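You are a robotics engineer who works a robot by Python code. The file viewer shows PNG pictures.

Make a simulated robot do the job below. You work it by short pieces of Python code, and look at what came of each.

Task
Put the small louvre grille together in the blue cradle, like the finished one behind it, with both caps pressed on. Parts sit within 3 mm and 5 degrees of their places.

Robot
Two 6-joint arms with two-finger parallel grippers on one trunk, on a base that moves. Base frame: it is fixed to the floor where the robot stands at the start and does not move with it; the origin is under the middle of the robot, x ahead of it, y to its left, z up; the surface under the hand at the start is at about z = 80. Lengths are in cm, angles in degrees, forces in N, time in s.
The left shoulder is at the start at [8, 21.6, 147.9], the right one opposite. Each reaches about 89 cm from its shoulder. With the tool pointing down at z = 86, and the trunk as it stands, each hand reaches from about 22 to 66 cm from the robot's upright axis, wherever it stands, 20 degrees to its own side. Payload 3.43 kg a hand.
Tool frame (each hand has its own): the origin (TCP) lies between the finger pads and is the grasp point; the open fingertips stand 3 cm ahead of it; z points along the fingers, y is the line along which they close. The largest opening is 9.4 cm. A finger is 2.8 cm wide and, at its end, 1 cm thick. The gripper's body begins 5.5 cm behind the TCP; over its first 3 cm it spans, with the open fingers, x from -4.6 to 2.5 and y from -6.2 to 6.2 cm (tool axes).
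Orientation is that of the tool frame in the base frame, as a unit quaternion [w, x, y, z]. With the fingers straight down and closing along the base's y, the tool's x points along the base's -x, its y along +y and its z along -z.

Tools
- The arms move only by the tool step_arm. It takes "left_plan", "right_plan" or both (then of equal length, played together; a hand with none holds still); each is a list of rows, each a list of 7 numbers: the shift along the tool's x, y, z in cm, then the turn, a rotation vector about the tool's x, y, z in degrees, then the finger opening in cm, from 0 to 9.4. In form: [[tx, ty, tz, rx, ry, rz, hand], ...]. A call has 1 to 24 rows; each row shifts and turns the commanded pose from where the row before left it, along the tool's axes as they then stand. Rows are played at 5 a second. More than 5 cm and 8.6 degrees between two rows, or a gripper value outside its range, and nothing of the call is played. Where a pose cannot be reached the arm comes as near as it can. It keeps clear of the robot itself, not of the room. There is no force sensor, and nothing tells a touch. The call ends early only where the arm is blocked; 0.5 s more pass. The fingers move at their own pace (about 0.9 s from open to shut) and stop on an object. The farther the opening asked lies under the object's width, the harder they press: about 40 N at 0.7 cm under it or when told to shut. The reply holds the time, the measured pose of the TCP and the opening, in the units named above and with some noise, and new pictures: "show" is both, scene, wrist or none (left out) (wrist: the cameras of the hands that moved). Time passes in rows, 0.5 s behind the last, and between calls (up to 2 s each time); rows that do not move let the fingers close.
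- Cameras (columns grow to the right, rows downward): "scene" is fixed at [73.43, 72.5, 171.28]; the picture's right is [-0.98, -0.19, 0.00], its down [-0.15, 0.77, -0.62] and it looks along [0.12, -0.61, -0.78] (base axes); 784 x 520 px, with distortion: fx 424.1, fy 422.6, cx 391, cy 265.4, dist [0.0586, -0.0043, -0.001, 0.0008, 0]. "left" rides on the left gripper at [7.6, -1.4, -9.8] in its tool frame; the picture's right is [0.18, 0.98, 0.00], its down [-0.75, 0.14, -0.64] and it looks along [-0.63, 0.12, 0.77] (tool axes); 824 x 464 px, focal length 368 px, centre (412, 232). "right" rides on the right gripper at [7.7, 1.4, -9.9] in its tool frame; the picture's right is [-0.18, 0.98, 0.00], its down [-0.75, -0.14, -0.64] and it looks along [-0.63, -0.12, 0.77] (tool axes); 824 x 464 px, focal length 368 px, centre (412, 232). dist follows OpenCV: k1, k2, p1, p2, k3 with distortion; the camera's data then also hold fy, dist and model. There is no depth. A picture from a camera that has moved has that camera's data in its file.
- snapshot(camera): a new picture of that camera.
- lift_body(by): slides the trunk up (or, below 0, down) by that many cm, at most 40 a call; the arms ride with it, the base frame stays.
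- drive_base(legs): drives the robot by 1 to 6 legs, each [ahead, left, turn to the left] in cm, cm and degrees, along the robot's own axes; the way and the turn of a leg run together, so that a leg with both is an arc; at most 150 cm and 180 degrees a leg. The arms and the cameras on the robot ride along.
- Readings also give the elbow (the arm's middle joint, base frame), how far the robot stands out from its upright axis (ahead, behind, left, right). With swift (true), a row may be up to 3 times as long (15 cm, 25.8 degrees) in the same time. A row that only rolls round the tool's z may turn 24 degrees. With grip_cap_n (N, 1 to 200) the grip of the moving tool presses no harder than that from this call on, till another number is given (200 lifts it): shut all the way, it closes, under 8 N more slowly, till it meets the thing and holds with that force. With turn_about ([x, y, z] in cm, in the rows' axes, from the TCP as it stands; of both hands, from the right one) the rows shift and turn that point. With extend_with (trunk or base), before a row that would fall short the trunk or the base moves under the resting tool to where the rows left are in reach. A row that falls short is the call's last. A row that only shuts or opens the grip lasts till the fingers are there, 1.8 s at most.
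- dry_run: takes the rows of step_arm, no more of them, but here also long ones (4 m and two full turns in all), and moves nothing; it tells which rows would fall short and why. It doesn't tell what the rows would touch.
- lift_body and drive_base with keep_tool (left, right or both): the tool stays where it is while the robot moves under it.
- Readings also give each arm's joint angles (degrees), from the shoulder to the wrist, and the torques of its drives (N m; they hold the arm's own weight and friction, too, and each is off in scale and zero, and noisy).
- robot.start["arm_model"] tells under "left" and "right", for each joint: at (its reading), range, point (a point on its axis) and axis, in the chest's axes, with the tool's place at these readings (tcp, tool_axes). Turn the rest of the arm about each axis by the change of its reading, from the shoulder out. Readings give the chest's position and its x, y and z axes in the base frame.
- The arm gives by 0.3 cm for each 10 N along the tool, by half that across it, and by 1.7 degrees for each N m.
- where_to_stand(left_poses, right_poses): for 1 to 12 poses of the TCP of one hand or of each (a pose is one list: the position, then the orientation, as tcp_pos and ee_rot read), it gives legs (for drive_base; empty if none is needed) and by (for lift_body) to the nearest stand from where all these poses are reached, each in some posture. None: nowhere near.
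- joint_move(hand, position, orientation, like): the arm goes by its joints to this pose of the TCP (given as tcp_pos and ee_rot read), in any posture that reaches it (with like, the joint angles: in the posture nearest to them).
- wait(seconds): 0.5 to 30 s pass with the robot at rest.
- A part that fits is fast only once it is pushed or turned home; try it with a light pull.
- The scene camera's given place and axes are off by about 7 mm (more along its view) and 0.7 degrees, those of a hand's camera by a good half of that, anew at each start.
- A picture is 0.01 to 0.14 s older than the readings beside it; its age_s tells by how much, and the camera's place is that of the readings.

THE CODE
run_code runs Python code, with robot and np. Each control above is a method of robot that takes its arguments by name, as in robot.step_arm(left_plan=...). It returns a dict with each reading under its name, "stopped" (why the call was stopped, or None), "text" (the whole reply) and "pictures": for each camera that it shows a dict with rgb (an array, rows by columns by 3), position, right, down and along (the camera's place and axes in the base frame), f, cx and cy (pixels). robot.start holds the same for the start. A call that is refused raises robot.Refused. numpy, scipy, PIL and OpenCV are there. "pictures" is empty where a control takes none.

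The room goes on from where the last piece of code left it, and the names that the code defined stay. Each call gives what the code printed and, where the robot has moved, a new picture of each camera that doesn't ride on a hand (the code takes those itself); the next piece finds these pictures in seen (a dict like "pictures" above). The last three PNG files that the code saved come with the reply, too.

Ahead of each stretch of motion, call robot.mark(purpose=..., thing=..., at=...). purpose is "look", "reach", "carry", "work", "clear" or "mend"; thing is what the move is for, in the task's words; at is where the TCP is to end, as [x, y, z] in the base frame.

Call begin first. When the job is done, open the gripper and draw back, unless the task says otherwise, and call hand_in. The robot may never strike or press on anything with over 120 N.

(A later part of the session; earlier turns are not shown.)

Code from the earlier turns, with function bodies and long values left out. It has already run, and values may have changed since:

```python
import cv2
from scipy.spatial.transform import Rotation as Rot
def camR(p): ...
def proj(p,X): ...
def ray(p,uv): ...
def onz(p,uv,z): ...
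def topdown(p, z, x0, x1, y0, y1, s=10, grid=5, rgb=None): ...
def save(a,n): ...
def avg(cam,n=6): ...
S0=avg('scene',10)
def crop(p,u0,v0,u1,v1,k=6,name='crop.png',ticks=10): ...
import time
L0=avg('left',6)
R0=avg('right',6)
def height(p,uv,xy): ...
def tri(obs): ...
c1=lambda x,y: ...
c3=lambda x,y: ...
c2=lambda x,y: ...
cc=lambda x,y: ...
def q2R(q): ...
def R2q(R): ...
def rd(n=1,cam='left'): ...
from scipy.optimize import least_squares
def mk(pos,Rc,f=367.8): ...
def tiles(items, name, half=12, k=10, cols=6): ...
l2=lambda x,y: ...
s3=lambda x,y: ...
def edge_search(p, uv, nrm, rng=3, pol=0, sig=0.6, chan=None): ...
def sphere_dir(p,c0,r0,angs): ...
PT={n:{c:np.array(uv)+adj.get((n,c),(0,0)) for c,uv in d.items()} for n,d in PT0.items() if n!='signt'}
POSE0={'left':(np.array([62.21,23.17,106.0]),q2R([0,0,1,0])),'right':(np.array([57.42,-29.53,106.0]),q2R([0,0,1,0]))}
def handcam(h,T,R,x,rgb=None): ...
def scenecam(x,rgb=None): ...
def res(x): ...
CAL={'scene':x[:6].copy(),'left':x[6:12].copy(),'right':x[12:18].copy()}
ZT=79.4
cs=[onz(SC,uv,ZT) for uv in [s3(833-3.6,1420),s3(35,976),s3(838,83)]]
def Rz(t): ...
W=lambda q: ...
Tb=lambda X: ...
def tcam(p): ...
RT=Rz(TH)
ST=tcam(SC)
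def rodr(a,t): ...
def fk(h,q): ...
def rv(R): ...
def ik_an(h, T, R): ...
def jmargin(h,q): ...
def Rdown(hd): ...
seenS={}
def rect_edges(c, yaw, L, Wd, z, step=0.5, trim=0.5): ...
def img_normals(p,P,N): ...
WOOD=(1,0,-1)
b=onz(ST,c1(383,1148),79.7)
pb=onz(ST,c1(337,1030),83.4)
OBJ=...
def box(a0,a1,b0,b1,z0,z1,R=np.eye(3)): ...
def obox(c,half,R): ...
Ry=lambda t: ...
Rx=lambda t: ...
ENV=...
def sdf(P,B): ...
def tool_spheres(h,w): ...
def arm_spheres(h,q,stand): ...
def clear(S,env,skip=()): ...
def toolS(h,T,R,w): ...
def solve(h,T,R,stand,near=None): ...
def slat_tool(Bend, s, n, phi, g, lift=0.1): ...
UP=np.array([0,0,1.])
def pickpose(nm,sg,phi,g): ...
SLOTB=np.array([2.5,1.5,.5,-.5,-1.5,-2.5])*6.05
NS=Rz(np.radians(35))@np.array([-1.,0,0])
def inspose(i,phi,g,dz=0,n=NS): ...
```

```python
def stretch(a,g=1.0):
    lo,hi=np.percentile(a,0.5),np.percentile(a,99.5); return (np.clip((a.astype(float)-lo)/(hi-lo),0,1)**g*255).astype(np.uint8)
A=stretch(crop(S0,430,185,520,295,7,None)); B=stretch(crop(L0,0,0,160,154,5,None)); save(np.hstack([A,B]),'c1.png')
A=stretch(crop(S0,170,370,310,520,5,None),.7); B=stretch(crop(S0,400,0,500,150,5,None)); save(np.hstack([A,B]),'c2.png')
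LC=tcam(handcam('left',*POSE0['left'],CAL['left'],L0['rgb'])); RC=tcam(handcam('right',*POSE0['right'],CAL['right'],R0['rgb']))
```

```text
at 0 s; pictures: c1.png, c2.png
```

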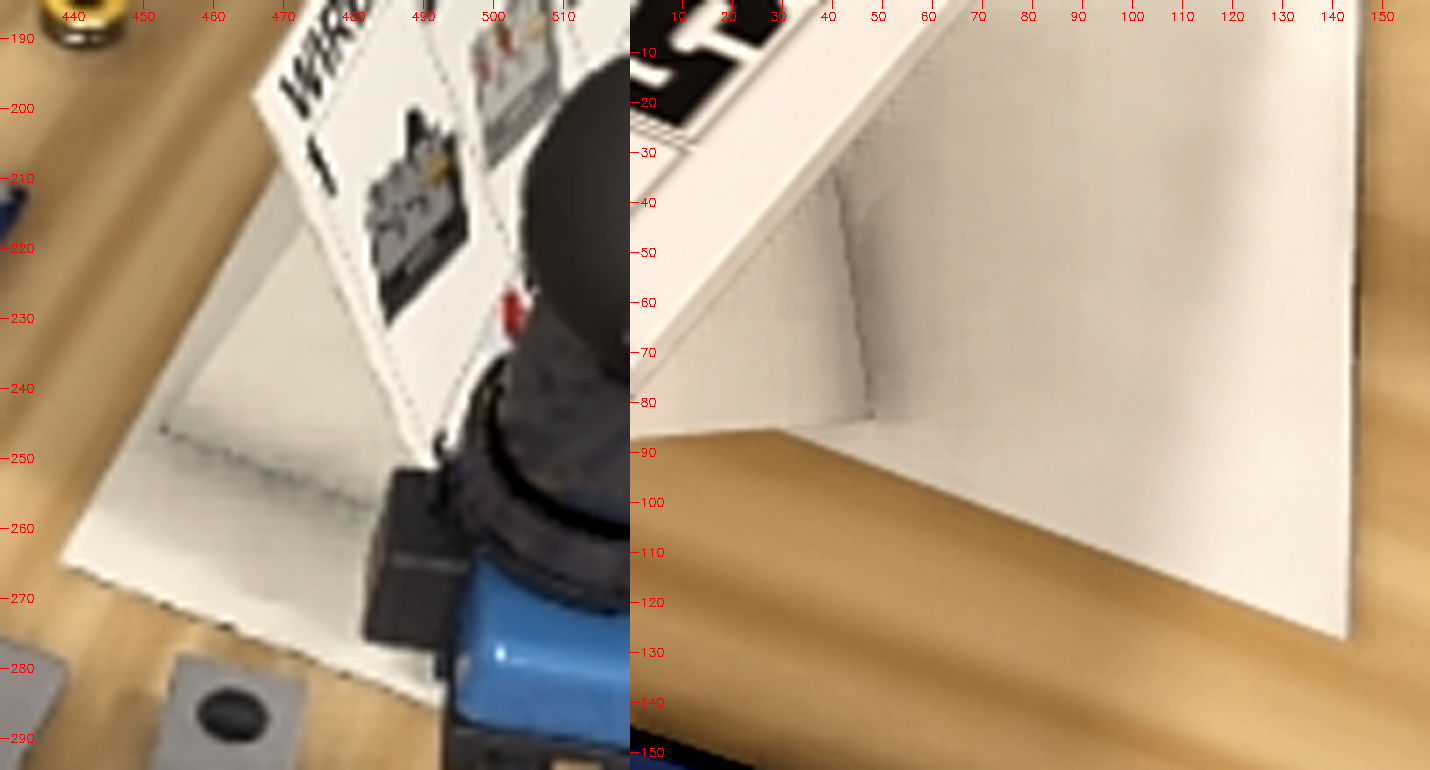

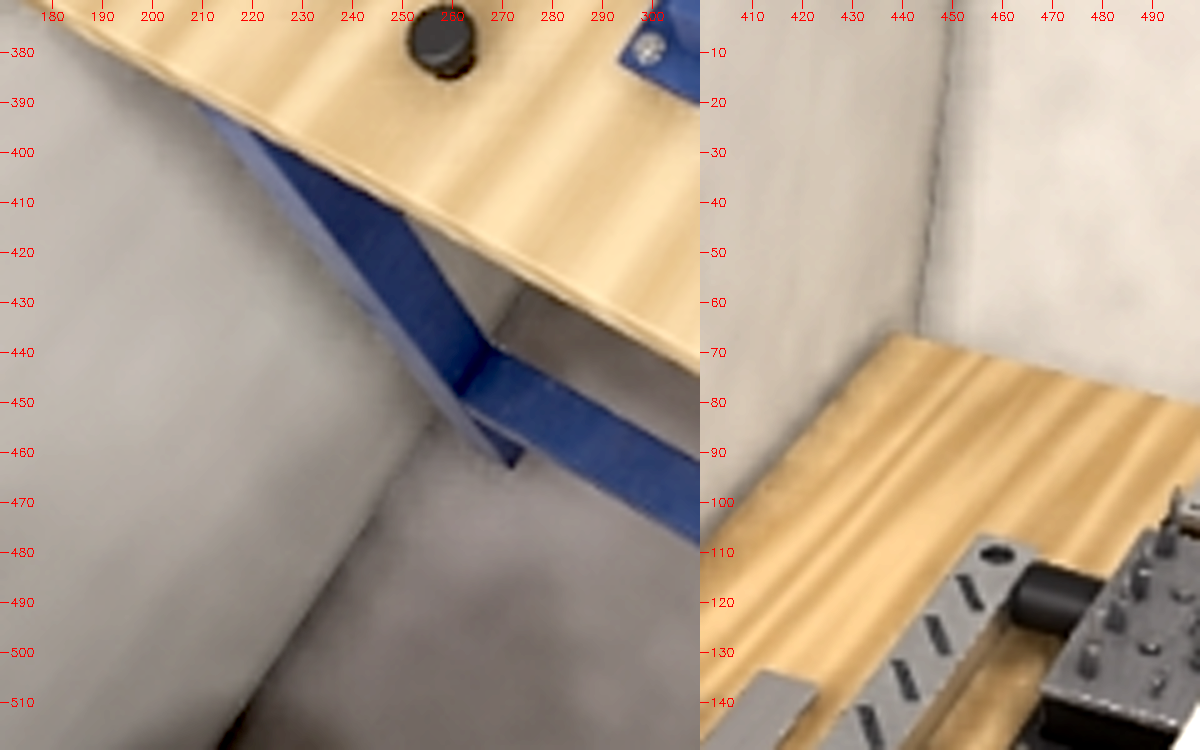

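```python
print('wall foot',[onz(ST,uv,0) for uv in [(218,511),(240,479),(255,455),(273,427)]])
print('table back edge',Tb(cs[1]),Tb(cs[2]),'front',Tb(cs[0]))
pf=onz(ST,(452.3,245.7),ZT+.3); print('prop foot',pf,onz(LC,(48,82.5),ZT+.3))
def onb(p,uv,b): d=ray(p,uv); return p['position']+d*(b-p['position'][1])/d[1]
print('prop back edge',onb(ST,(473,216),pf[1]),onb(LC,(0,87),pf[1]))
print('board left edge',[onb(ST,uv,-8.0) for uv in [(465.5,198),(476,223),(489,251)]],[onb(LC,uv,-8.0) for uv in [(0,77),(62,0)]])
print('board right edge',[onb(RC,l2(*uv),-50.2) for uv in [(230,660),(330,330),(425,0)]])
print('S6 in R', onz(RC,l2(415,38),ZT+.8),onz(RC,l2(0,8),ZT+.8))
```

```text
wall foot [array([29.97, 65.8 ,  0.  ]), array([29.78, 54.7 ,  0.  ]), array([30.13, 45.89,  0.  ]), array([30.4 , 34.64,  0.  ])]
table back edge [29.42 47.11 79.4 ] [  29.34 -110.89   79.4 ] front [-36.52  47.08  79.4 ]
prop foot [-14.77 -16.46  79.7 ] [-15.06 -16.48  79.7 ]
prop back edge [-18.74 -16.46  93.41] [-16.44 -16.46  84.8 ]
board left edge [array([-17.91,  -8.  , 106.13]), array([-21.5 ,  -8.  ,  99.78]), array([-26.16,  -8.  ,  92.15])] [array([-24.72,  -8.  ,  94.73]), array([-28.09,  -8.  ,  89.43])]
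board right edge [array([-17.88, -50.2 , 106.17]), array([-21.65, -50.2 ,  99.65]), array([-27.07, -50.2 ,  90.65])]
S6 in R [-23.91 -55.67  80.2 ] [-23.79 -72.1   80.2 ]
at 0 s; pictures: none, as the robot has not moved
```

```python
def toolcam(h,x=None): return handcam(h,np.zeros(3),np.eye(3),CAL[h] if x is None else x)
def onx(p,uv,a): d=ray(p,uv); return p['position']+d*(a-p['position'][0])/d[0]
for h,uvs in (('left',[(372,547),(1243,655),(265,718),(1326,817),(243,567),(1309,696)]),('right',[(258,712),(1405,573),(1612,840),(192,752),(1562,600)])):
    print(h,[onx(toolcam(h),l2(*uv),2.5).round(1).tolist() for uv in uvs])
ENV['sign']=obox([-25.9,-29.1,92.9],[0.4,21.3,15.6],Ry(np.radians(30.7)))
ENV['prop']=obox([-19.8,-29.1,90.0],[2,13,11.3],Ry(np.radians(-15))); ENV.pop('prop2',None); ENV['wall']=box(29.9,60,-130,90,0,250)
def slatbox(i): return obox([0,SLOTB[i],90.4],[.4,2.4,10],Rz(np.radians(35)))
def evalpose(h,T,R,stand,env,w=6.5,near=None):
    q=solve(h,T,R,stand,near)
    if q is None: return -9,None
    c=clear(arm_spheres(h,q,stand),env)
    return min(c[0],jmargin(h,q)/2,(q[2]-8)/3),q
import itertools
phi,g=50,11
envs={}
def envk(k): e=dict(ENV); e.update({'s%d'%i:slatbox(i) for i in range(k)}); return e
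tasks={}
for nm,k in (('S1',0),('S2',1),('S5',2),('S4',3),('S3',4),('S6',5)):
    for sg in (1,-1): tasks[nm+'%+d'%sg]=(pickpose(nm,sg,phi,g),envk(k))
for i in range(6): tasks['I%d'%i]=(inspose(i,phi,g),envk(i)); tasks['J%d'%i]=(inspose(i,phi,g,6),envk(i))
tasks['BRp']=((np.array([7.36,-56.5,83.2]),Rdown(90)),ENV); tasks['BRq']=((np.array([0,0,83.7]),Rdown(90)),ENV)
stands=list(itertools.product([-54],range(-70,31,10),range(-60,76,15),(120,126,132,138,144,150)))
t0=time.time()
RES={h:{k:np.array([evalpose(h,*v[0],s,v[1])[0] for s in stands]) for k,v in tasks.items()} for h in ('right','left')}
print(time.time()-t0)
for h in RES:
    for k,v in RES[h].items(): print(h,k,(v>2).sum(),v.max().round(1),stands[v.argmax()],end=' | ')
    print()
```

```text
left [[2.5, -4.5, -5.6], [2.5, 4.4, -5.6], [2.5, -4.4, -7.3], [2.5, 4.4, -7.3], [2.5, -5.4, -6.0], [2.5, 4.9, -6.0]]
right [[2.5, -4.4, -5.6], [2.5, 4.5, -5.6], [2.5, 4.5, -7.3], [2.5, -4.8, -5.9], [2.5, 5.3, -5.9]]
55.944138526916504
right S1+1 37 3.5 (-54, -40, 75, 132) | right S1-1 8 3.5 (-54, 0, 75, 132) | right S2+1 11 4.9 (-54, -60, 75, 144) | right S2-1 52 6.3 (-54, 20, 30, 144) | right S5+1 0 -0.9 (-54, 30, 45, 150) | right S5-1 74 4.7 (-54, -10, 75, 150) | right S4+1 32 6.9 (-54, -70, 45, 138) | right S4-1 11 6.6 (-54, -40, 75, 144) | right S3+1 17 2.3 (-54, -70, 30, 120) | right S3-1 11 2.1 (-54, -50, 60, 126) | right S6+1 117 7.5 (-54, -70, -60, 126) | right S6-1 0 -2.3 (-54, -50, 75, 126) | right I0 175 10.9 (-54, 30, 30, 138) | right J0 210 12.9 (-54, 30, 45, 150) | right I1 111 5.4 (-54, 20, 45, 138) | right J1 178 8.3 (-54, 30, 45, 150) | right I2 0 1.5 (-54, 30, 45, 150) | right J2 108 5.4 (-54, -50, 45, 150) | right I3 0 0.7 (-54, -40, 15, 150) | right J3 94 5.4 (-54, -50, 30, 150) | right I4 0 0.6 (-54, -70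, 75, 150) | right J4 95 5.4 (-54, -50, 15, 150) | right I5 0 0.6 (-54, -70, 60, 150) | right J5 97 5.3 (-54, -50, 0, 150) | right BRp 84 12.2 (-54, -70, 45, 150) | right BRq 69 11.3 (-54, 30, 45, 144) | 
left S1+1 30 3.5 (-54, -20, -60, 144) | left S1-1 5 3.4 (-54, 0, -60, 132) | left S2+1 5 4.1 (-54, -60, -30, 144) | left S2-1 47 6.4 (-54, -10, -30, 144) | left S5+1 0 0.3 (-54, 20, -45, 144) | left S5-1 184 4.7 (-54, -30, 0, 144) | left S4+1 13 6.7 (-54, -60, -45, 138) | left S4-1 6 6.6 (-54, -40, -60, 144) | left S3+1 6 2.3 (-54, -70, -60, 132) | left S3-1 4 2.1 (-54, -40, -60, 132) | left S6+1 14 6.8 (-54, -70, 0, 150) | left S6-1 0 -2.3 (-54, -70, -15, 120) | left I0 315 10.9 (-54, 0, -30, 138) | left J0 343 12.9 (-54, 0, -15, 150) | left I1 236 5.4 (-54, 0, -45, 144) | left J1 301 8.4 (-54, 0, 45, 150) | left I2 0 1.6 (-54, 10, -45, 150) | left J2 192 5.8 (-54, 20, -15, 150) | left I3 0 0.3 (-54, 20, -30, 150) | left J3 125 5.5 (-54, 20, -15, 150) | left I4 0 0.2 (-54, 20, -45, 150) | left J4 110 5.5 (-54, 20, -30, 150) | left I5 0 0.9 (-54, 10, -30, 150) | left J5 101 5.5 (-54, 20, -45, 150) | left BRp 20 7.6 (-54, -70, -60, 150) | left BRq 116 13.5 (-54, 30, -60, 150) |
at 0 s; pictures: none, as the robot has not moved
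```

```python
def tool_spheres(h,w):
    S=[]; sy=1.4 if h=='right' else -1.4
    for z in (-12.5,-14.5,-17): S.append((0,0,z,3.1))
    for z in (-6.5,-9,-11):
        for y in (-3.5,-1.2,1.2,3.5): S+=[(1.5,y,z,1.),(-1.5,y,z,1.)]
        for y in (-2,0,2): S.append((-3.6,y,z,1.))
    S+=[(8.6,sy,-11,2.4),(5.5,sy,-12.5,1.6)]
    for sg in (-1,1):
        for x in (-0.9,0.9):
            S+=[(x,sg*(w/2+.5),2.5,.5),(x,sg*(w/2+.6),0.5,.6),(x,sg*(w/2+.8),-2,.8),(x,sg*(w/2+.7),-4.8,.9),(x,sg*(w/2+.7),-6.5,.9)]
    return np.array(S,float)
def envset(idx): e=dict(ENV); e.update({'s%d'%i:slatbox(i) for i in idx}); return e
def scan(h,pose,env,stands): return np.array([evalpose(h,*pose,s,env)[0] for s in stands])
stands=list(itertools.product([-54],range(-70,31,10),(0,20,40,60),(126,132,138,144,150)))
for phi,g,far in ((55,9,0),(60,10,0),(55,14,0),(50,8,1),(55,9,1),(60,10,1)):
    out=[]
    for i in (0,2,3,5):
        v=scan('right',inspose(i,phi,g,0,-NS if far else NS),envset(range(i,6) if far else range(i+1)),stands)
        out.append((i,int((v>2).sum()),float(v.max().round(1)),stands[v.argmax()][1:]))
    print(phi,g,far,out)
for phi,g in ((50,8),(55,9),(60,10)):
    for nm in OBJ:
        out=[]
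        for sg in (1,-1):
            v=scan('right',pickpose(nm,sg,phi,g),ENV,stands); out.append((sg,clear(toolS('right',*pickpose(nm,sg,phi,g),6.5),ENV,('table',)),int((v>1.5).sum()),float(v.max().round(1)),stands[v.argmax()][1:]))
        print(phi,g,nm,out)
```

```text
55 9 0 [(0, 61, 11.9, (30, 40, 138)), (2, 2, 2.4, (30, 40, 150)), (3, 0, 1.1, (-40, 20, 150)), (5, 0, 0.9, (-60, 40, 150))]
60 10 0 [(0, 62, 11.7, (20, 60, 144)), (2, 18, 4.3, (30, 40, 150)), (3, 2, 3.4, (-40, 20, 150)), (5, 2, 3.0, (-60, 40, 150))]
55 14 0 [(0, 65, 13.3, (30, 40, 150)), (2, 26, 4.6, (30, 40, 150)), (3, 5, 4.7, (-60, 60, 150)), (5, 7, 3.9, (-70, 60, 150))]
50 8 1 [(0, 3, 3.9, (20, 40, 150)), (2, 7, 6.4, (30, 60, 150)), (3, 11, 6.4, (30, 40, 150)), (5, 18, 6.4, (10, 60, 150))]
55 9 1 [(0, 3, 6.2, (30, 20, 150)), (2, 7, 6.9, (30, 60, 150)), (3, 12, 8.7, (30, 60, 150)), (5, 21, 8.7, (20, 20, 150))]
60 10 1 [(0, 5, 4.9, (30, 0, 144)), (2, 9, 6.2, (30, 60, 150)), (3, 11, 8.7, (30, 60, 150)), (5, 24, 10.6, (30, 40, 150))]
50 8 S1 [(1, (2.4, 'model'), 27, 3.5, (-10, 40, 138)), (-1, (2.4, 'model'), 15, 3.2, (0, 60, 132))]
50 8 S2 [(1, (3.3, 'brail'), 5, 4.4, (-50, 60, 144)), (-1, (3.3, 'brail'), 30, 7.6, (20, 40, 144))]
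50 8 S3 [(1, (1.3, 'wall'), 10, 2.3, (-70, 60, 126)), (-1, (1.2, 'wall'), 8, 2.1, (-50, 60, 126))]
50 8 S4 [(1, (8.7, 'wall'), 21, 6.8, (-60, 40, 138)), (-1, (6.2, 'brass'), 7, 6.5, (-30, 60, 144))]
50 8 S5 [(1, (2.9, 'toprail'), 0, 1.2, (30, 40, 150)), (-1, (3.2, 'toprail'), 40, 7.5, (10, 20, 150))]
50 8 S6 [(1, (2.3, 'red'), 38, 7.5, (-70, 0, 132)), (-1, (-0.3, 'sign'), 0, -2.4, (-70, 0, 144))]
55 9 S1 [(1, (2.4, 'model'), 20, 3.5, (-10, 40, 138)), (-1, (2.4, 'model'), 5, 3.3, (10, 60, 132))]
55 9 S2 [(1, (3.3, 'brail'), 8, 5.0, (-50, 60, 144)), (-1, (3.0, 'cap1'), 30, 7.6, (20, 40, 138))]
55 9 S3 [(1, (1.3, 'wall'), 8, 2.3, (-70, 60, 132)), (-1, (1.2, 'wall'), 4, 2.1, (-30, 60, 132))]
55 9 S4 [(1, (8.7, 'wall'), 15, 6.7, (-50, 40, 138)), (-1, (4.3, 'brass'), 4, 4.9, (-50, 60, 138))]
55 9 S5 [(1, (2.4, 'toprail'), 0, -0.5, (30, 40, 150)), (-1, (3.4, 'toprail'), 29, 5.3, (10, 40, 150))]
55 9 S6 [(1, (0.8, 'red'), 34, 6.6, (-70, 0, 126)), (-1, (-2.5, 'sign'), 0, -3.1, (-50, 60, 138))]
60 10 S1 [(1, (2.1, 'cap1'), 18, 3.5, (10, 60, 132)), (-1, (2.2, 'white'), 2, 2.5, (10, 60, 132))]
60 10 S2 [(1, (2.6, 'brass'), 5, 3.3, (-70, 60, 126)), (-1, (1.4, 'cap1'), 32, 6.8, (10, 60, 144))]
60 10 S3 [(1, (1.3, 'wall'), 7, 2.3, (-70, 60, 132)), (-1, (1.2, 'wall'), 2, 2.1, (-20, 60, 132))]
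60 10 S4 [(1, (8.0, 'motor'), 12, 5.1, (-50, 60, 138)), (-1, (2.4, 'brass'), 4, 4.4, (-10, 60, 138))]
60 10 S5 [(1, (2.0, 'toprail'), 0, -1.0, (20, 40, 144)), (-1, (3.5, 'yel'), 27, 3.2, (0, 60, 150))]
60 10 S6 [(1, (-0.7, 'red'), 29, 5.9, (-70, 0, 132)), (-1, (-2.9, 'sign'), 0, -4.0, (-70, 20, 144))]
at 0 s; pictures: none, as the robot has not moved
```

```python
print('cart',[onz(LC,l2(*uv),z).round(0) for uv,z in [((1210,490),5),((1305,378),12),((1648,740),70)]],'leg',onz(LC,l2(1000,45),0))
print('red',onz(ST,c2(1342,262),81.3),onz(ST,c2(1314,320),81.3),'brass',onz(ST,c2(257,665),ZT),onz(ST,c2(255,603),82.5))
stands=list(itertools.product([-54],range(-70,11,5),range(-60,61,15),(126,130,134,138,142,146,150)))
SA=np.array(stands,float)
def scan2(h,poses,env):
    v=np.full(len(stands),99.)
    for pose in poses:
        for i in np.where(v>0)[0]:
            if (h=='right' and stands[i][2]<0) or (h=='left' and stands[i][2]>0): v[i]=-9; continue
            v[i]=min(v[i],evalpose(h,*pose,stands[i],env)[0])
    return v
RES={}
t0=time.time()
for h in ('right','left'):
  for phi,g in ((55,9),(60,10)):
    for nm in OBJ:
        if h=='left' and nm in('S3','S4','S6'): continue
        for sg in (1,-1): RES[h,phi,nm,sg]=scan2(h,[pickpose(nm,sg,phi,g)],{k:v for k,v in ENV.items() if not(k=='wall' and nm=='S3')})
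    for i in range(6): RES[h,phi,i]=scan2(h,[inspose(i,phi,g,dz) for dz in (0,6)],envset(range(i+1)))
RES['BR']=scan2('right',[(np.array([7.36,-56.5,83.2]),Rdown(90)),(np.array([0,0,83.7]),Rdown(90)),(np.array([3.5,-28,93]),Rdown(90)),(np.array([7.36,-56.5,93]),Rdown(90))],ENV)
print(time.time()-t0)
def top(v,n=4): return [(stands[i][1:],float(v[i].round(1))) for i in np.argsort(-v)[:n]]
print('BR',top(RES['BR'],8))
for h in ('right','left'):
  for phi in (55,60):
    for nm,i in (('S1',0),('S2',1),('S5',2),('S5',1),('S2',2),('S4',3),('S3',4),('S6',5),('S6',3),('S4',5)):
        for sg in (1,-1):
            if (h,phi,nm,sg) in RES:
                v=np.minimum(RES[h,phi,nm,sg],RES[h,phi,i])
                if v.max()>1: print(h,phi,nm,sg,i,top(v,3))
```

```text
cart [array([ 14., 124.,   5.]), array([-15., 113.,  12.]), array([-10., 134.,  70.])] leg [-33.27  41.28   0.  ]
red [-27.28 -95.67  81.3 ] [-27.25 -88.65  81.3 ] brass [ 16.57 -33.08  79.4 ] [ 17.31 -34.32  82.5 ]
76.46453285217285
BR [((-20, 30, 150), 0.4), ((-35, 60, 150), 0.1), ((-25, 45, 150), 0.0), ((-20, 45, 150), -0.0), ((-60, 30, 126), 0.0), ((-30, 60, 150), -0.1), ((-40, 30, 138), -0.2), ((-40, 30, 142), -0.2)]
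right 55 S1 1 0 [((10, 60, 142), 3.5), ((10, 60, 138), 3.5), ((10, 45, 142), 3.5)]
right 55 S1 -1 0 [((10, 60, 134), 1.3), ((10, 45, 130), 0.8), ((10, 30, 126), -9.0)]
right 55 S2 1 1 [((0, 60, 138), 2.0), ((5, 60, 134), 1.3), ((-50, 60, 142), 0.1)]
right 55 S2 -1 1 [((10, 60, 146), 5.7), ((10, 60, 142), 5.6), ((10, 60, 138), 4.5)]
right 55 S5 -1 2 [((10, 60, 150), 1.2), ((10, 60, 146), 1.1), ((5, 60, 150), 0.4)]
right 55 S5 -1 1 [((10, 60, 150), 5.3), ((5, 60, 150), 4.5), ((10, 45, 150), 4.2)]
right 55 S2 -1 2 [((10, 60, 146), 1.1), ((10, 60, 142), 0.9), ((10, 60, 138), 0.8)]
right 60 S1 1 0 [((5, 60, 142), 3.5), ((0, 60, 142), 3.5), ((10, 60, 138), 3.4)]
right 60 S2 1 1 [((5, 45, 134), 1.6), ((-50, 60, 142), 1.1), ((0, 60, 134), 0.6)]
right 60 S2 -1 1 [((10, 60, 142), 6.5), ((5, 60, 146), 4.8), ((10, 60, 146), 4.3)]
right 60 S5 -1 2 [((10, 60, 150), 3.2), ((5, 60, 150), 2.1), ((10, 45, 150), 1.7)]
right 60 S5 -1 1 [((10, 60, 150), 3.2), ((10, 45, 150), 3.2), ((5, 60, 150), 3.2)]
right 60 S2 -1 2 [((10, 60, 146), 2.9), ((10, 60, 142), 2.7), ((10, 60, 138), 2.4)]
right 60 S4 1 3 [((-65, 60, 138), 2.6), ((-60, 45, 134), 1.0), ((-55, 30, 130), -0.4)]
right 60 S6 1 5 [((-50, 15, 150), 3.0), ((-55, 30, 150), 2.6), ((-60, 15, 134), 1.8)]
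right 60 S6 1 3 [((-35, 15, 150), 1.8), ((-40, 30, 150), 1.7), ((-30, 0, 146), 0.5)]
right 60 S4 1 5 [((-70, 45, 138), 1.5), ((-65, 30, 134), -0.2), ((-70, 45, 134), -1.8)]
left 55 S1 1 0 [((10, -60, 138), 3.5), ((10, -45, 134), 3.5), ((5, -60, 142), 3.5)]
left 55 S1 -1 0 [((5, -60, 138), 3.1), ((-5, -30, 130), 2.6), ((0, -45, 134), 2.6)]
left 55 S2 1 1 [((-10, -45, 134), 2.5), ((-20, -30, 134), 0.9), ((-15, -30, 130), 0.4)]
left 55 S2 -1 1 [((10, -60, 142), 6.7), ((10, -45, 142), 6.7), ((5, -45, 142), 6.7)]
left 55 S5 -1 2 [((10, -15, 150), 2.7), ((10, -30, 150), 2.6), ((10, 0, 150), 2.6)]
left 55 S5 -1 1 [((10, -60, 146), 5.3), ((10, -60, 142), 5.3), ((10, -45, 142), 5.3)]
left 55 S2 -1 2 [((10, -45, 142), 2.3), ((10, -45, 138), 2.2), ((10, -60, 146), 2.0)]
left 60 S1 1 0 [((10, -60, 138), 3.5), ((0, -60, 138), 3.5), ((0, -45, 138), 3.5)]
left 60 S1 -1 0 [((0, -45, 134), 1.2), ((5, -60, 134), 0.8), ((10, -60, 134), 0.4)]
left 60 S2 -1 1 [((10, -60, 142), 6.8), ((5, -60, 142), 6.8), ((5, -45, 142), 6.8)]
left 60 S5 -1 2 [((10, -60, 142), 3.2), ((10, -60, 146), 3.2), ((10, -60, 150), 3.2)]
left 60 S5 -1 1 [((10, -60, 142), 3.2), ((10, -60, 146), 3.2), ((10, -60, 150), 3.2)]
left 60 S2 -1 2 [((10, -60, 142), 3.6), ((5, -45, 142), 3.5), ((10, -45, 142), 3.3)]
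at 0 s; pictures: none, as the robot has not moved
```

```python
ENV['red']=box(-28.5,-26,-97,-87.5,ZT,81.6); ENV['cart']=box(-25,30,110,190,0,110)
stands=list(itertools.product([-54],range(-70,11,5),range(0,76,15),(126,130,134,138,142,146,150)))
vp=scan2('right',[(np.array([7.36,-56.5,83.6]),Rdown(90)),(np.array([7.36,-56.5,96]),Rdown(90))],ENV); print('BRp',top(vp,14))
vq=scan2('right',[(np.array([0,0,84.0]),Rdown(90)),(np.array([0,0,96]),Rdown(90))],ENV); print('BRq',top(vq,14))
def show(h,pose,stand,env=ENV,w=6.5):
    q=solve(h,*pose,stand)
    return (None,) if q is None else (q.round(0).tolist(),clear(arm_spheres(h,q,stand),env),clear(toolS(h,*pose,w),env,('table',)))
for B in [(-54,10,60,143),(-54,8,65,144),(-54,5,60,144)]:
    print(B)
    for nm,pose,e in [('BRq',(np.array([0,0,84.0]),Rdown(90)),[]),('S1',pickpose('S1',1,58,9.5),[]),('I0',inspose(0,58,9.5),[0]),('S2',pickpose('S2',-1,58,9.5),[0]),('I1',inspose(1,58,9.5),[0,1]),('S5',pickpose('S5',-1,60,10),[0,1]),('I2',inspose(2,60,10),[0,1,2])]:
        print('  ',nm,*show('right',pose,B,envset(e)))
```

```text
BRp [((-60, 30, 150), 9.6), ((-70, 45, 150), 9.3), ((-55, 30, 150), 9.0), ((-65, 45, 150), 8.5), ((-70, 30, 146), 8.4), ((-60, 45, 150), 8.0), ((-70, 60, 150), 8.0), ((-55, 15, 146), 7.9), ((-65, 30, 150), 7.7), ((-45, 15, 150), 7.7), ((-65, 60, 150), 7.5), ((-60, 15, 146), 7.4), ((-70, 75, 150), 7.4), ((-50, 15, 150), 7.3)]
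BRq [((5, 75, 150), 6.6), ((10, 60, 150), 6.4), ((10, 75, 150), 5.4), ((-35, 60, 150), 4.8), ((-20, 30, 150), 4.3), ((0, 75, 150), 4.3), ((-40, 60, 146), 4.3), ((-40, 75, 150), 3.8), ((0, 0, 150), 3.8), ((5, 60, 150), 3.7), ((-25, 30, 146), 3.6), ((-45, 75, 146), 3.5), ((10, 45, 150), 3.3), ((-50, 75, 142), 3.1)]
(-54, 10, 60, 143)
   BRq [71.0, -6.0, 99.0, -0.0, -93.0, -101.0] (6.5, 'sign') (0.8, 'brail')
   S1 None
   I0 [56.0, -24.0, 122.0, 17.0, -70.0, -33.0] (10.0, 'sign') (0.8, 's0')
   S2 [66.0, 19.0, 47.0, -62.0, -72.0, -71.0] (5.4, 's0') (2.0, 'cap1')
   I1 [73.0, -23.0, 121.0, 24.0, -77.0, -49.0] (6.3, 'sign') (0.8, 's1')
   S5 None
   I2 [86.0, -19.0, 120.0, 26.0, -86.0, -60.0] (2.7, 'sign') (0.8, 's2')
(-54, 8, 65, 144)
   BRq [76.0, -6.0, 97.0, -0.0, -91.0, -101.0] (6.4, 'sign') (0.8, 'brail')
   S1 None
   I0 [61.0, -25.0, 120.0, 17.0, -69.0, -34.0] (10.0, 'sign') (0.8, 's0')
   S2 [71.0, 20.0, 43.0, -63.0, -71.0, -69.0] (5.4, 's0') (2.0, 'cap1')
   I1 [78.0, -24.0, 120.0, 24.0, -75.0, -50.0] (6.4, 'sign') (0.8, 's1')
   S5 None
   I2 [92.0, -20.0, 119.0, 26.0, -84.0, -61.0] (2.8, 'sign') (0.8, 's2')
(-54, 5, 60, 144)
   BRq [62.0, -7.0, 98.0, -0.0, -91.0, -92.0] (3.7, 'sign') (0.8, 'brail')
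   S1 None
   I0 [43.0, -23.0, 119.0, 10.0, -66.0, -19.0] (7.6, 'sign') (0.8, 's0')
   S2 [59.0, 20.0, 43.0, -61.0, -77.0, -66.0] (4.9, 'sign') (2.0, 'cap1')
   I1 [59.0, -24.0, 120.0, 18.0, -70.0, -37.0] (4.5, 'sign') (0.8, 's1')
   S5 None
   I2 [74.0, -22.0, 121.0, 23.0, -79.0, -50.0] (1.3, 'sign') (0.8, 's2')
at 0 s; pictures: none, as the robot has not moved
```

```python
def solve(h,T,R,stand,near=None,strict=True):
    Rc=Rz(np.radians(stand[2])); o=np.array([stand[0],stand[1],stand[3]])
    sols=[q for q in ik_an(h,Rc.T@(T-o),Rc.T@R) if q[4]<=0 and (jmargin(h,q)>0 or not strict)]
    return sols[0] if sols else None
def score(h,pose,stand,env):
    q=solve(h,*pose,stand)
    if q is None: return -9
    return min(clear(arm_spheres(h,q,stand),env)[0],jmargin(h,q)/2,(q[2]-12)/3)
ZS=np.arange(122,151,2)
def zline(h,pose,ab,env):
    v=np.array([score(h,pose,(*ab,z),env) for z in ZS]); return v
def rep(ab,tasks):
    print(ab)
    for nm,pose,e in tasks:
        env=envset(e)
        if nm.startswith('S3'): env.pop('wall')
        v=zline('right',pose,ab,env); print('  %-6s'%nm,' '.join(' . ' if x<0 else '%3.1f'%min(x,9.9) for x in v),clear(toolS('right',*pose,6.5),ENV,('table',)))
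print('        ',' '.join(str(z) for z in ZS))
TB=[('BRq',(np.array([0,0,84.0]),Rdown(90)),[]),('S1+',pickpose('S1',1,58,9.5),[]),('I0',inspose(0,58,9.5),[0]),('S2-',pickpose('S2',-1,58,9.5),[0]),('I1',inspose(1,58,9.5),[0,1]),('S5-',pickpose('S5',-1,58,9.5),[0,1]),('I2',inspose(2,60,10),[0,1,2])]
for ab in [(-54,10,60),(-54,10,75),(-57,12,75)]: rep(ab,TB)
TC=[('BRp',(np.array([7.36,-56.5,83.6]),Rdown(90)),[]),('S4+',pickpose('S4',1,60,10),[]),('S4-',pickpose('S4',-1,60,10),[]),('I3',inspose(3,60,10),[2,3]),('S3+',pickpose('S3',1,60,10),[]),('S3-',pickpose('S3',-1,60,10),[]),('I4',inspose(4,60,10),[3,4]),('S6+',pickpose('S6',1,60,10),[]),('I5',inspose(5,60,10),[4,5])]
for ab in [(-54,-65,60),(-54,-58,55),(-54,-55,45)]: rep(ab,TC)
```

```text
122 124 126 128 130 132 134 136 138 140 142 144 146 148 150
(-54, 10, 60)
  BRq     .   .   .   .   .  1.1 2.9 4.8 6.6 6.6 6.5 6.4 6.4 6.3 6.4 (0.8, 'brail')
  S1+    0.6 1.6 2.6 3.5 3.5 3.5 3.5 3.5 3.5 3.5 3.5  .   .   .   .  (2.4, 'model')
  I0      .   .   .  1.0 2.3 3.7 5.2 6.7 8.3 9.9 9.9 9.9 9.9 9.9 9.9 (5.0, 'brail')
  S2-     .  0.5 2.4 3.2 4.0 4.8 5.4 5.6 5.5 5.5 5.4 5.4 5.4  .   .  (2.0, 'cap1')
  I1      .   .  0.2 1.4 2.7 4.0 5.5 6.2 6.2 6.3 6.3 6.4 6.4 6.5 6.6 (5.0, 'brail')
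  S5-     .   .   .   .   .   .   .   .   .   .   .  0.5 2.0 3.7 4.1 (3.5, 'toprail')
  I2      .   .   .  0.8 2.0 2.0 2.1 2.3 2.4 2.5 2.7 2.8 2.9 3.0 3.2 (5.6, 'brail')
(-54, 10, 75)
  BRq     .   .   .   .   .  1.2 3.0 4.8 5.4 5.4 5.4 5.4 5.4 5.4 5.4 (0.8, 'brail')
  S1+    0.6 1.9 3.0 3.5 3.5 3.5 3.5 3.5 3.5 3.5  .   .   .   .   .  (2.4, 'model')
  I0      .   .   .  1.2 2.5 3.9 5.3 6.8 8.4 9.5 9.5 9.5 9.5 9.5 9.5 (5.0, 'brail')
  S2-     .  1.2 2.5 3.3 3.8 3.8 3.8 3.8 3.8 3.8 3.8 3.8 2.7  .   .  (2.0, 'cap1')
  I1      .   .  0.2 2.1 2.1 2.1 2.1 2.1 2.1 2.1 2.1 2.1 2.1 2.1 2.1 (5.0, 'brail')
  S5-     .   .   .   .   .   .   .   .  0.3 1.5 2.7 4.0 4.1 4.1 4.1 (3.5, 'toprail')
  I2      .   .   .   .   .   .   .   .   .   .   .   .   .   .   .  (5.6, 'brail')
(-57, 12, 75)
  BRq     .   .   .   .   .  1.6 3.3 4.8 4.8 4.8 4.8 4.8 4.8 4.8 4.8 (0.8, 'brail')
  S1+    1.7 2.7 3.5 3.5 3.5 3.5 3.5 3.5  .   .   .   .   .   .   .  (2.4, 'model')
  I0      .  0.1 2.2 3.6 4.9 6.2 7.5 8.0 8.0 8.0 8.0 8.0 8.0 8.0 8.0 (5.0, 'brail')
  S2-    0.8 2.1 3.0 3.5 3.5 3.5 3.5 3.5 3.5 3.5 3.5  .   .   .   .  (2.0, 'cap1')
  I1      .   .   .  1.7 1.7 1.7 1.7 1.7 1.7 1.7 1.7 1.7 1.7 1.7 1.7 (5.0, 'brail')
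  S5-     .   .   .   .   .  0.1 1.1 2.2 3.3 4.1 4.1 4.1 4.1 4.1 4.1 (3.5, 'toprail')
  I2      .   .   .   .   .   .   .   .   .   .   .   .   .   .   .  (5.6, 'brail')
(-54, -65, 60)
  BRp     .   .   .   .  0.9 2.6 4.2 5.5 6.8 8.2 8.9 8.7 8.6 8.7 9.0 (3.0, 'wd')
  S4+     .   .   .   .   .  0.6 1.9 3.3 4.7 6.0  .   .   .   .   .  (8.0, 'motor')
  S4-     .   .   .   .   .   .   .   .   .   .   .   .   .   .   .  (2.4, 'brass')
  I3      .   .   .   .   .   .   .  0.9 2.6  .   .   .   .   .   .  (5.6, 'brail')
  S3+     .   .  0.9 2.5 4.5 4.8  .   .   .   .   .   .   .   .   .  (1.3, 'wall')
  S3-     .   .   .   .   .   .   .   .   .   .   .   .   .   .   .  (1.2, 'wall')
  I4      .   .   .   .   .   .   .   .   .   .  0.0 1.4 2.5 3.4  .  (3.7, 'prop')
  S6+     .   .   .   .   .   .   .   .   .   .   .   .   .   .   .  (4.4, 'wd')
  I5      .   .   .   .   .   .   .   .   .   .   .   .   .  0.9 1.9 (3.7, 'prop')
(-54, -58, 55)
  BRp     .   .   .   .  0.7 2.4 4.1 5.4 5.9 5.8 5.8 5.8 5.9 6.1 6.4 (3.0, 'wd')
  S4+     .   .   .   .   .  0.9 2.2 3.7 5.2 3.6  .   .   .   .   .  (8.0, 'motor')
  S4-     .   .   .  1.3  .   .   .   .   .   .   .   .   .   .   .  (2.4, 'brass')
  I3      .   .   .   .   .   .   .   .   .   .  0.7 2.0 3.1  .   .  (5.6, 'brail')
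  S3+     .   .  1.1 2.8 4.9 3.5  .   .   .   .   .   .   .   .   .  (1.3, 'wall')
  S3-     .   .   .   .   .   .   .   .   .   .   .   .   .   .   .  (1.2, 'wall')
  I4      .   .   .   .   .   .   .   .   .   .   .   .  0.1 1.3 2.3 (3.7, 'prop')
  S6+     .   .   .   .   .   .   .   .   .   .   .   .   .   .   .  (4.4, 'wd')
  I5      .   .   .   .   .   .   .   .   .   .   .   .   .   .  0.5 (3.7, 'prop')
(-54, -55, 45)
  BRp     .   .   .   .  1.1 2.8 4.4 5.6 6.2 6.2 6.1 6.1 6.2 6.4 6.8 (3.0, 'wd')
  S4+     .   .   .   .  0.1 1.4 2.8 4.4 5.8  .   .   .   .   .   .  (8.0, 'motor')
  S4-     .   .   .   .   .   .   .   .   .   .   .   .   .   .   .  (2.4, 'brass')
  I3      .   .   .   .   .   .   .   .   .  0.2 1.6 2.8  .   .   .  (5.6, 'brail')
  S3+     .  0.5 2.1 4.1 3.6  .   .   .   .   .   .   .   .   .   .  (1.3, 'wall')
  S3-     .   .   .   .   .   .   .   .   .   .   .   .   .   .   .  (1.2, 'wall')
  I4      .   .   .   .   .   .   .   .   .   .   .   .  0.6 1.7 2.6 (3.7, 'prop')
  S6+     .   .   .   .   .   .   .   .   .   .   .   .   .   .   .  (4.4, 'wd')
  I5      .   .   .   .   .   .   .   .   .   .   .   .   .   .  0.7 (3.7, 'prop')
at 0 s; pictures: none, as the robot has not moved
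```

```python
from scipy.interpolate import PchipInterpolator, CubicSpline
from scipy.spatial.transform import Slerp, RotationSpline
def poseT(r,h='right'): return Tb(r[h+'_tcp_pos']), RT.T@q2R(r[h+'_ee_rot'])
def standT(r):
    c=Tb(r['chest position']); x=RT.T@np.array(r['chest axes'][0]); return (c[0],c[1],np.degrees(np.arctan2(x[1],x[0])),c[2])
def smooth_path(ways,v=4.0,w=7.0,ease=True,nmin=1,round_=0.5):
    # ways: list of (T,R); corners rounded; returns poses, one for each row
    Ts=np.array([p[0] for p in ways]); Rs=Rot.from_matrix(np.array([p[1] for p in ways]))
    seg=np.array([max(np.linalg.norm(Ts[i+1]-Ts[i])/v,np.degrees((Rs[i].inv()*Rs[i+1]).magnitude())/w,1e-3) for i in range(len(ways)-1)])
    s=np.r_[0,np.cumsum(seg)]; N=400; u=np.linspace(0,s[-1],N)
    P=np.stack([np.interp(u,s,Ts[:,k]) for k in range(3)],1); Q=Slerp(s,Rs)(np.clip(u,0,s[-1])).as_quat()
    for i in range(1,N):
        if Q[i]@Q[i-1]<0: Q[i]*=-1
    if len(ways)>2 and round_>0:
        from scipy.ndimage import gaussian_filter1d
        def sm(A):
            E=np.vstack([2*A[0]-A[:0:-1],A,2*A[-1]-A[-2::-1]]); return gaussian_filter1d(E,min(round_/s[-1]*N,N/5),axis=0)[N-1:2*N-1]
        P=sm(P); Q=sm(Q)
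    n=max(nmin,int(np.ceil(s[-1]+(1.5 if ease and s[-1]>1.01 else 0))))
    sp=np.minimum(1,np.minimum(np.arange(n)+.75,n-np.arange(n)-.25)/2.2) if ease else np.ones(n)
    t=np.cumsum(sp)/sp.sum()*s[-1]
    out=[]
    for x in t:
        q=np.array([np.interp(x,u,Q[:,k]) for k in range(4)]); out.append((np.array([np.interp(x,u,P[:,k]) for k in range(3)]),Rot.from_quat(q).as_matrix()))
    out[-1]=ways[-1]; return out
def rows_of(p0,poses,grip):
    T,R=p0; rows=[]; g=np.broadcast_to(grip,len(poses))
    for (T1,R1),gg in zip(poses,g):
        rows.append([float(x) for x in np.r_[R.T@(T1-T),np.degrees(rv(R.T@R1)),gg]]); T,R=T1,R1
    return rows
def check(h,poses,stand,env,w=7,skip=('table',),held=None,verbose=True):
    a=(99,'');t=(99,'');hd=(99,'');jm=99;Q=[]
    for i,p in enumerate(poses):
        st=stand[i] if isinstance(stand,list) else stand
        q=solve(h,*p,st,strict=False)
        if q is None: print('unreachable row',i); jm=-99; continue
        Q.append(q); jm=min(jm,jmargin(h,q)); a=min(a,clear(arm_spheres(h,q,st),env)+(i,)); t=min(t,clear(toolS(h,*p,w),env,skip)+(i,))
        if held is not None:
            S=held.copy(); S[:,:3]=S[:,:3]@p[1].T+p[0]; hd=min(hd,clear(S,env,skip)+(i,))
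    Q=np.array(Q); dq=np.abs(np.diff(Q,axis=0)).max() if len(Q)>1 else 0
    if verbose: print(h,len(poses),'rows; arm',a,'tool',t,'held',hd,'joint margin %.1f'%jm,'max dq %.0f'%dq,'q end',Q[-1].round(0))
    return a[0],t[0],hd[0],jm,dq
def ride(p,s0,s1):
    R=Rz(np.radians(s1[2]-s0[2])); return R@(p[0]-[s0[0],s0[1],s0[3]])+[s1[0],s1[1],s1[3]],R@p[1]
def leg(s0,s1):
    th=np.radians(s1[2]-s0[2]); d=(Rz(-np.radians(s0[2]))@[s1[0]-s0[0],s1[1]-s0[1],0])[:2]
    V=lambda t: np.eye(2) if abs(t)<1e-6 else np.array([[np.sin(t),np.cos(t)-1],[1-np.cos(t),np.sin(t)]])/t
    v=np.linalg.solve(V(th),d); path=[]
    for f in np.linspace(0,1,16):
        e=Rz(np.radians(s0[2]))[:2,:2]@V(th*f)@v*f; path.append((s0[0]+e[0],s0[1]+e[1],s0[2]+np.degrees(th*f),s0[3]))
    return [float(v[0]),float(v[1]),float(np.degrees(th))],path
STAND=standT(robot.start); print(STAND)
CMD={h:(Tb(POSE0[h][0]),RT.T@POSE0[h][1]) for h in POSE0}
A_=(-54,-56,60,STAND[3])
pre=(np.array([7.4,-60,99.]),Rdown(90))
p1=ride(pre,A_,STAND); print(p1[0])
path1=smooth_path([CMD['right'],p1]); check('right',path1,STAND,ENV,9.4)
lg,sp=leg(STAND,A_); print(lg)
check('right',[ride(p1,STAND,s) for s in sp],sp,ENV,9.4); check('left',[ride(CMD['left'],STAND,s) for s in sp],sp,ENV,9.4)
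check('right',smooth_path([pre,(np.array([7.36,-56.5,83.6]),Rdown(90))]),A_,ENV,8)
print(robot.dry_run(right_plan=rows_of(CMD['right'],path1,8.0))['text'])
```

```text
(np.float64(-87.13722220533023), np.float64(-25.157562896596495), np.float64(15.060000000000002), np.float64(147.82))
[-46.5  -71.36  99.  ]
right 12 rows; arm (16.4, 'sign', 0) tool (1.4, 'sign', 0) held (99, '') joint margin -0.9 max dq 9 q end [  60.    6.  104.   -0. -110.  -90.]
[7.685974158539161, -45.81084076033235, 44.94]
right 16 rows; arm (5.9, 'sign', 15) tool (7.0, 'wd', 7) held (99, '') joint margin 5.2 max dq 0 q end [  60.    6.  104.   -0. -110.  -90.]
left 16 rows; arm (28.7, 'sign', 0) tool (18.4, 'sign', 0) held (99, '') joint margin 6.0 max dq 0 q end [   2.   33.   76.   -0. -109.   -2.]
right 6 rows; arm (3.8, 'sign', 5) tool (2.3, 'wd', 3) held (99, '') joint margin 7.3 max dq 7 q end [ 55.   7.  75.  -0. -82. -85.]
right hand would fall short: row 4 (row 4: joint 5 at its end (1 is at the shoulder); short by 1.0 cm and 1.0 degrees; another posture of the arm reaches the last pose; with extend_with the robot looks for a place from which the rows are in reach)
at 0 s; pictures: scene
```

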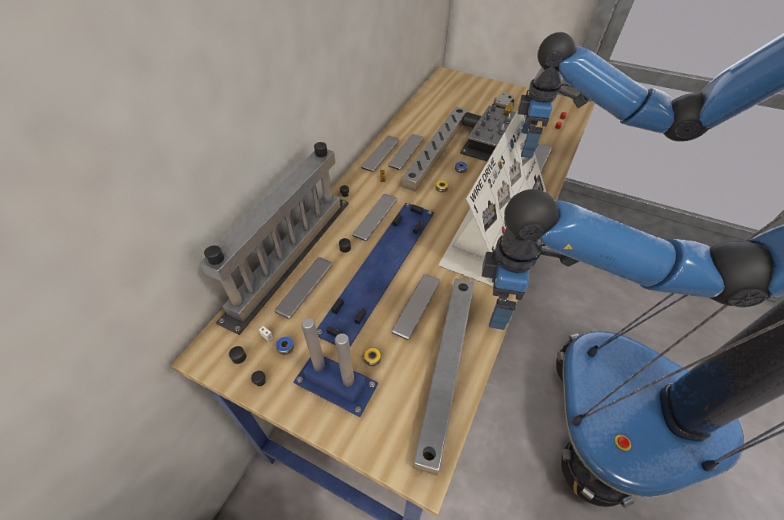

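```python
def fkT(h,q,stand):
    T,R,_,_=fk(h,q); Rc=Rz(np.radians(stand[2])); return Rc@T+[stand[0],stand[1],stand[3]],Rc@R
def jways(h,ps,stand,n=6):
    out=[ps[0]]
    for a,b in zip(ps[:-1],ps[1:]):
        qa,qb=solve(h,*a,stand,strict=False),solve(h,*b,stand,strict=False)
        out+=[fkT(h,qa+(qb-qa)*t,stand) for t in np.linspace(0,1,n+1)[1:-1]]+[b]
    return out
LOG=[]; LAST={}
def note(r):
    global STAND
    LAST['r']=r; LOG.append({k:v for k,v in r.items() if k not in('pictures','text')})
    STAND=standT(r)
    if r['stopped']: print('STOPPED',r['stopped'],r['text'])
def perr(h='right'):
    T,R=poseT(LAST['r'],h); return 'at %s err %s rot %s grip %.2f'%(T.round(2),(T-CMD[h][0]).round(2),np.degrees(rv(R@CMD[h][1].T)).round(2),LAST['r'][h+'_grip_width'])
GRIP={'right':9.4,'left':9.4}
def play(poses,grip=None,h='right',**kw):
    g=GRIP[h] if grip is None else grip; rows=rows_of(CMD[h],poses,g)
    for i in range(0,len(rows),24):
        r=robot.step_arm(**{h+'_plan':rows[i:i+24]},**kw); CMD[h]=poses[min(i+24,len(rows))-1]; GRIP[h]=rows[min(i+24,len(rows))-1][6]; note(r)
        if r['stopped']: break
    print('t %.1f'%r['t'],perr(h),'chest z %.2f'%STAND[3]); return r
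def mark(p,thing,T): robot.mark(purpose=p,thing=thing,at=[round(float(x),1) for x in W(T)])
A_=(-54,-57.5,60,STAND[3])
pre=(np.array([7.4,-60,98.5]),Rdown(90)); p1=ride(pre,A_,STAND)
mid=(CMD['right'][0]+[-3.2,-4.5,-2.0],Rdown(17))
path1=smooth_path(jways('right',[CMD['right'],mid,p1],STAND)); ok=check('right',path1,STAND,ENV,9.4)
lg,sp=leg(STAND,A_); check('right',[ride(p1,STAND,s) for s in sp],sp,ENV,9.4)
d=robot.dry_run(right_plan=rows_of(CMD['right'],path1,8.0)); print(d['text'])
if ok[1]>1 and ok[3]>0.3 and 'fall short' not in d['text'].replace('no row would fall short',''):
    mark('reach','bottom rail',[7.36,-56.5,83.6])
    r=play(path1,7.6); print(r['text'])
```

```text
right 12 rows; arm (16.1, 'sign', 2) tool (1.3, 'sign', 0) held (99, '') joint margin 1.2 max dq 9 q end [  58.    6.  103.   -0. -109.  -88.]
right 16 rows; arm (6.7, 'sign', 15) tool (6.5, 'wd', 7) held (99, '') joint margin 6.1 max dq 0 q end [  58.    6.  103.   -0. -109.  -88.]
every row is in reach
t 3.0 at [-45.54 -70.24  98.51] err [-0.09  0.06  0.01] rot [ 0.26  0.02 -0.09] grip 7.63 chest z 147.82
t: 3.0
left_tcp_pos: [62.23, 23.19, 106.0]
left_ee_rot: [0.001, 0.0, 1.0, 0.001]
left_grip_width: 9.42
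left_joint angles: [1.7, 33.3, 0.0, 75.7, 0.0, -109.1, -1.7]
left_joint torques: [-0.17, 16.39, 0.71, 7.38, 0.02, 0.08, -0.13]
left_elbow: [30.82, 22.17, 119.78]
right_tcp_pos: [28.45, -54.38, 98.51]
right_ee_rot: [0.001, -0.258, 0.966, 0.002]
right_grip_width: 7.63
right_joint angles: [58.1, 6.0, 0.0, 103.0, 0.3, -109.1, -87.9]
right_joint torques: [0.77, 9.13, -0.77, 3.51, -0.04, -0.09, -0.24]
right_elbow: [11.84, -27.88, 112.28]
right joints allow a turn about the tool's z of: [260.0, -80.0]
trunk travel left (down, up): [-81.1, 2.9]
robot x, y, heading: [0.07, -0.22, -0.2]
stands out: [66.8, 33.2, 30.7, 59.8]
chest position: [-0.01, -0.05, 147.82]
chest axes: [[1.0, 0.0, -0.0003], [0.0, 1.0, 0.0001], [0.0003, -0.0001, 1.0]]
at 3 s; pictures: scene
```

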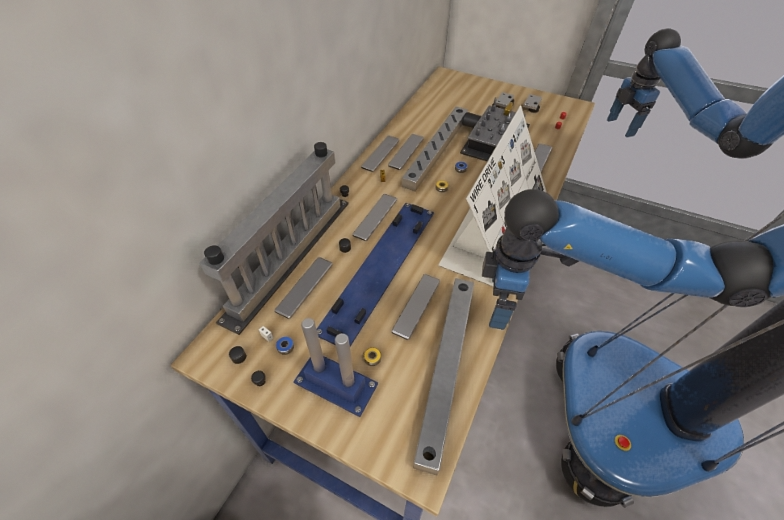

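```python
VIEWS={}
def view(name,h='right',n=4):
    p=avg(h,n); r=LAST['r']; T,R=poseT(r,h)
    VIEWS[name]=dict(h=h,T=T,R=R,rgb=p['rgb'],given=p,w=r[h+'_grip_width'],r=LOG[-1],cmd=CMD[h]); return cam(name)
def cam(name):
    v=VIEWS[name]
    if v['h']=='scene': return tcam(scenecam(CAL['scene'],v['rgb']))
    d=v.get('d',np.zeros(6))
    return handcam(v['h'],v['T']+d[:3],Rot.from_rotvec(np.radians(d[3:])).as_matrix()@v['R'],CAL[v['h']],v['rgb'])
def sview(name,n=8):
    VIEWS[name]=dict(h='scene',rgb=avg('scene',n)['rgb'],r=LOG[-1]); return cam(name)
for nm,h,P in (('R0','right',R0),('L0','left',L0)):
    T,R=poseT(robot.start,h); VIEWS[nm]=dict(h=h,T=T,R=R,rgb=P['rgb'],given=P,w=9.4,r={k:v for k,v in robot.start.items() if k!='pictures'})
VIEWS['S0']=dict(h='scene',rgb=S0['rgb'],r=VIEWS['R0']['r'])
c=view('R1'); sview('S1')
g=VIEWS['R1']['given']; T=np.array(LAST['r']['right_tcp_pos']); R=q2R(LAST['r']['right_ee_rot']); print(R.T@(g['position']-T),(camR(g)@R).round(4).tolist())
def drive(target):
    lg,sp=leg(STAND,target); s0=STAND
    r=robot.drive_base(legs=[lg]); note(r)
    for h in CMD: CMD[h]=ride(CMD[h],s0,STAND)
    print('t %.1f stand'%r['t'],np.round(STAND,2),perr('right')); return r
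r=drive(A_); print(r['text'])
c=view('R2'); view('L2','left'); sview('S2')
def big(name,fn,k=2,flip=False):
    a=VIEWS[name]['rgb']; save(cv2.resize(a,None,fx=k,fy=k,interpolation=cv2.INTER_CUBIC),fn)
big('R1','a.png',1.5); big('R2','b.png'); big('L2','c.png',1.5)
```

```text
[  7.63   1.32 -10.1 ] [[-0.1825, 0.9832, 0.0018], [-0.7525, -0.1385, -0.6439], [-0.6328, -0.1189, 0.7651]]
t 6.5 stand [-53.83 -57.12  60.23 147.94] at [  7.35 -59.53  98.42] err [-0.22 -0.16 -0.2 ] rot [ 0.23  0.11 -0.12] grip 7.63
t: 6.5
left_tcp_pos: [51.2, 20.95, 106.09]
left_ee_rot: [0.0, -0.384, 0.923, 0.001]
left_grip_width: 9.42
left_joint angles: [1.7, 33.3, 0.0, 75.7, 0.0, -109.1, -1.7]
left_joint torques: [0.59, 15.92, 0.26, 7.6, -0.04, 0.04, -0.13]
left_elbow: [29.63, -1.83, 119.78]
right_tcp_pos: [82.3, -57.78, 98.42]
right_ee_rot: [0.001, -0.609, 0.793, 0.002]
right_grip_width: 7.63
right_joint angles: [58.1, 6.1, 0.0, 102.8, 0.2, -109.0, -87.8]
right_joint torques: [1.26, 8.94, -0.24, 3.62, 0.08, -0.13, -0.19]
right_elbow: [52.43, -50.85, 112.34]
trunk travel left (down, up): [-81.1, 2.9]
robot x, y, heading: [23.71, -39.63, 45.4]
stands out: [66.9, 34.3, 37.0, 59.9]
chest position: [23.85, -39.56, 147.94]
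chest axes: [[0.705, 0.7092, -0.0004], [-0.7092, 0.705, 0.0011], [0.0011, -0.0005, 1.0]]
at 7 s; pictures: scene, a.png, b.png, c.png
```

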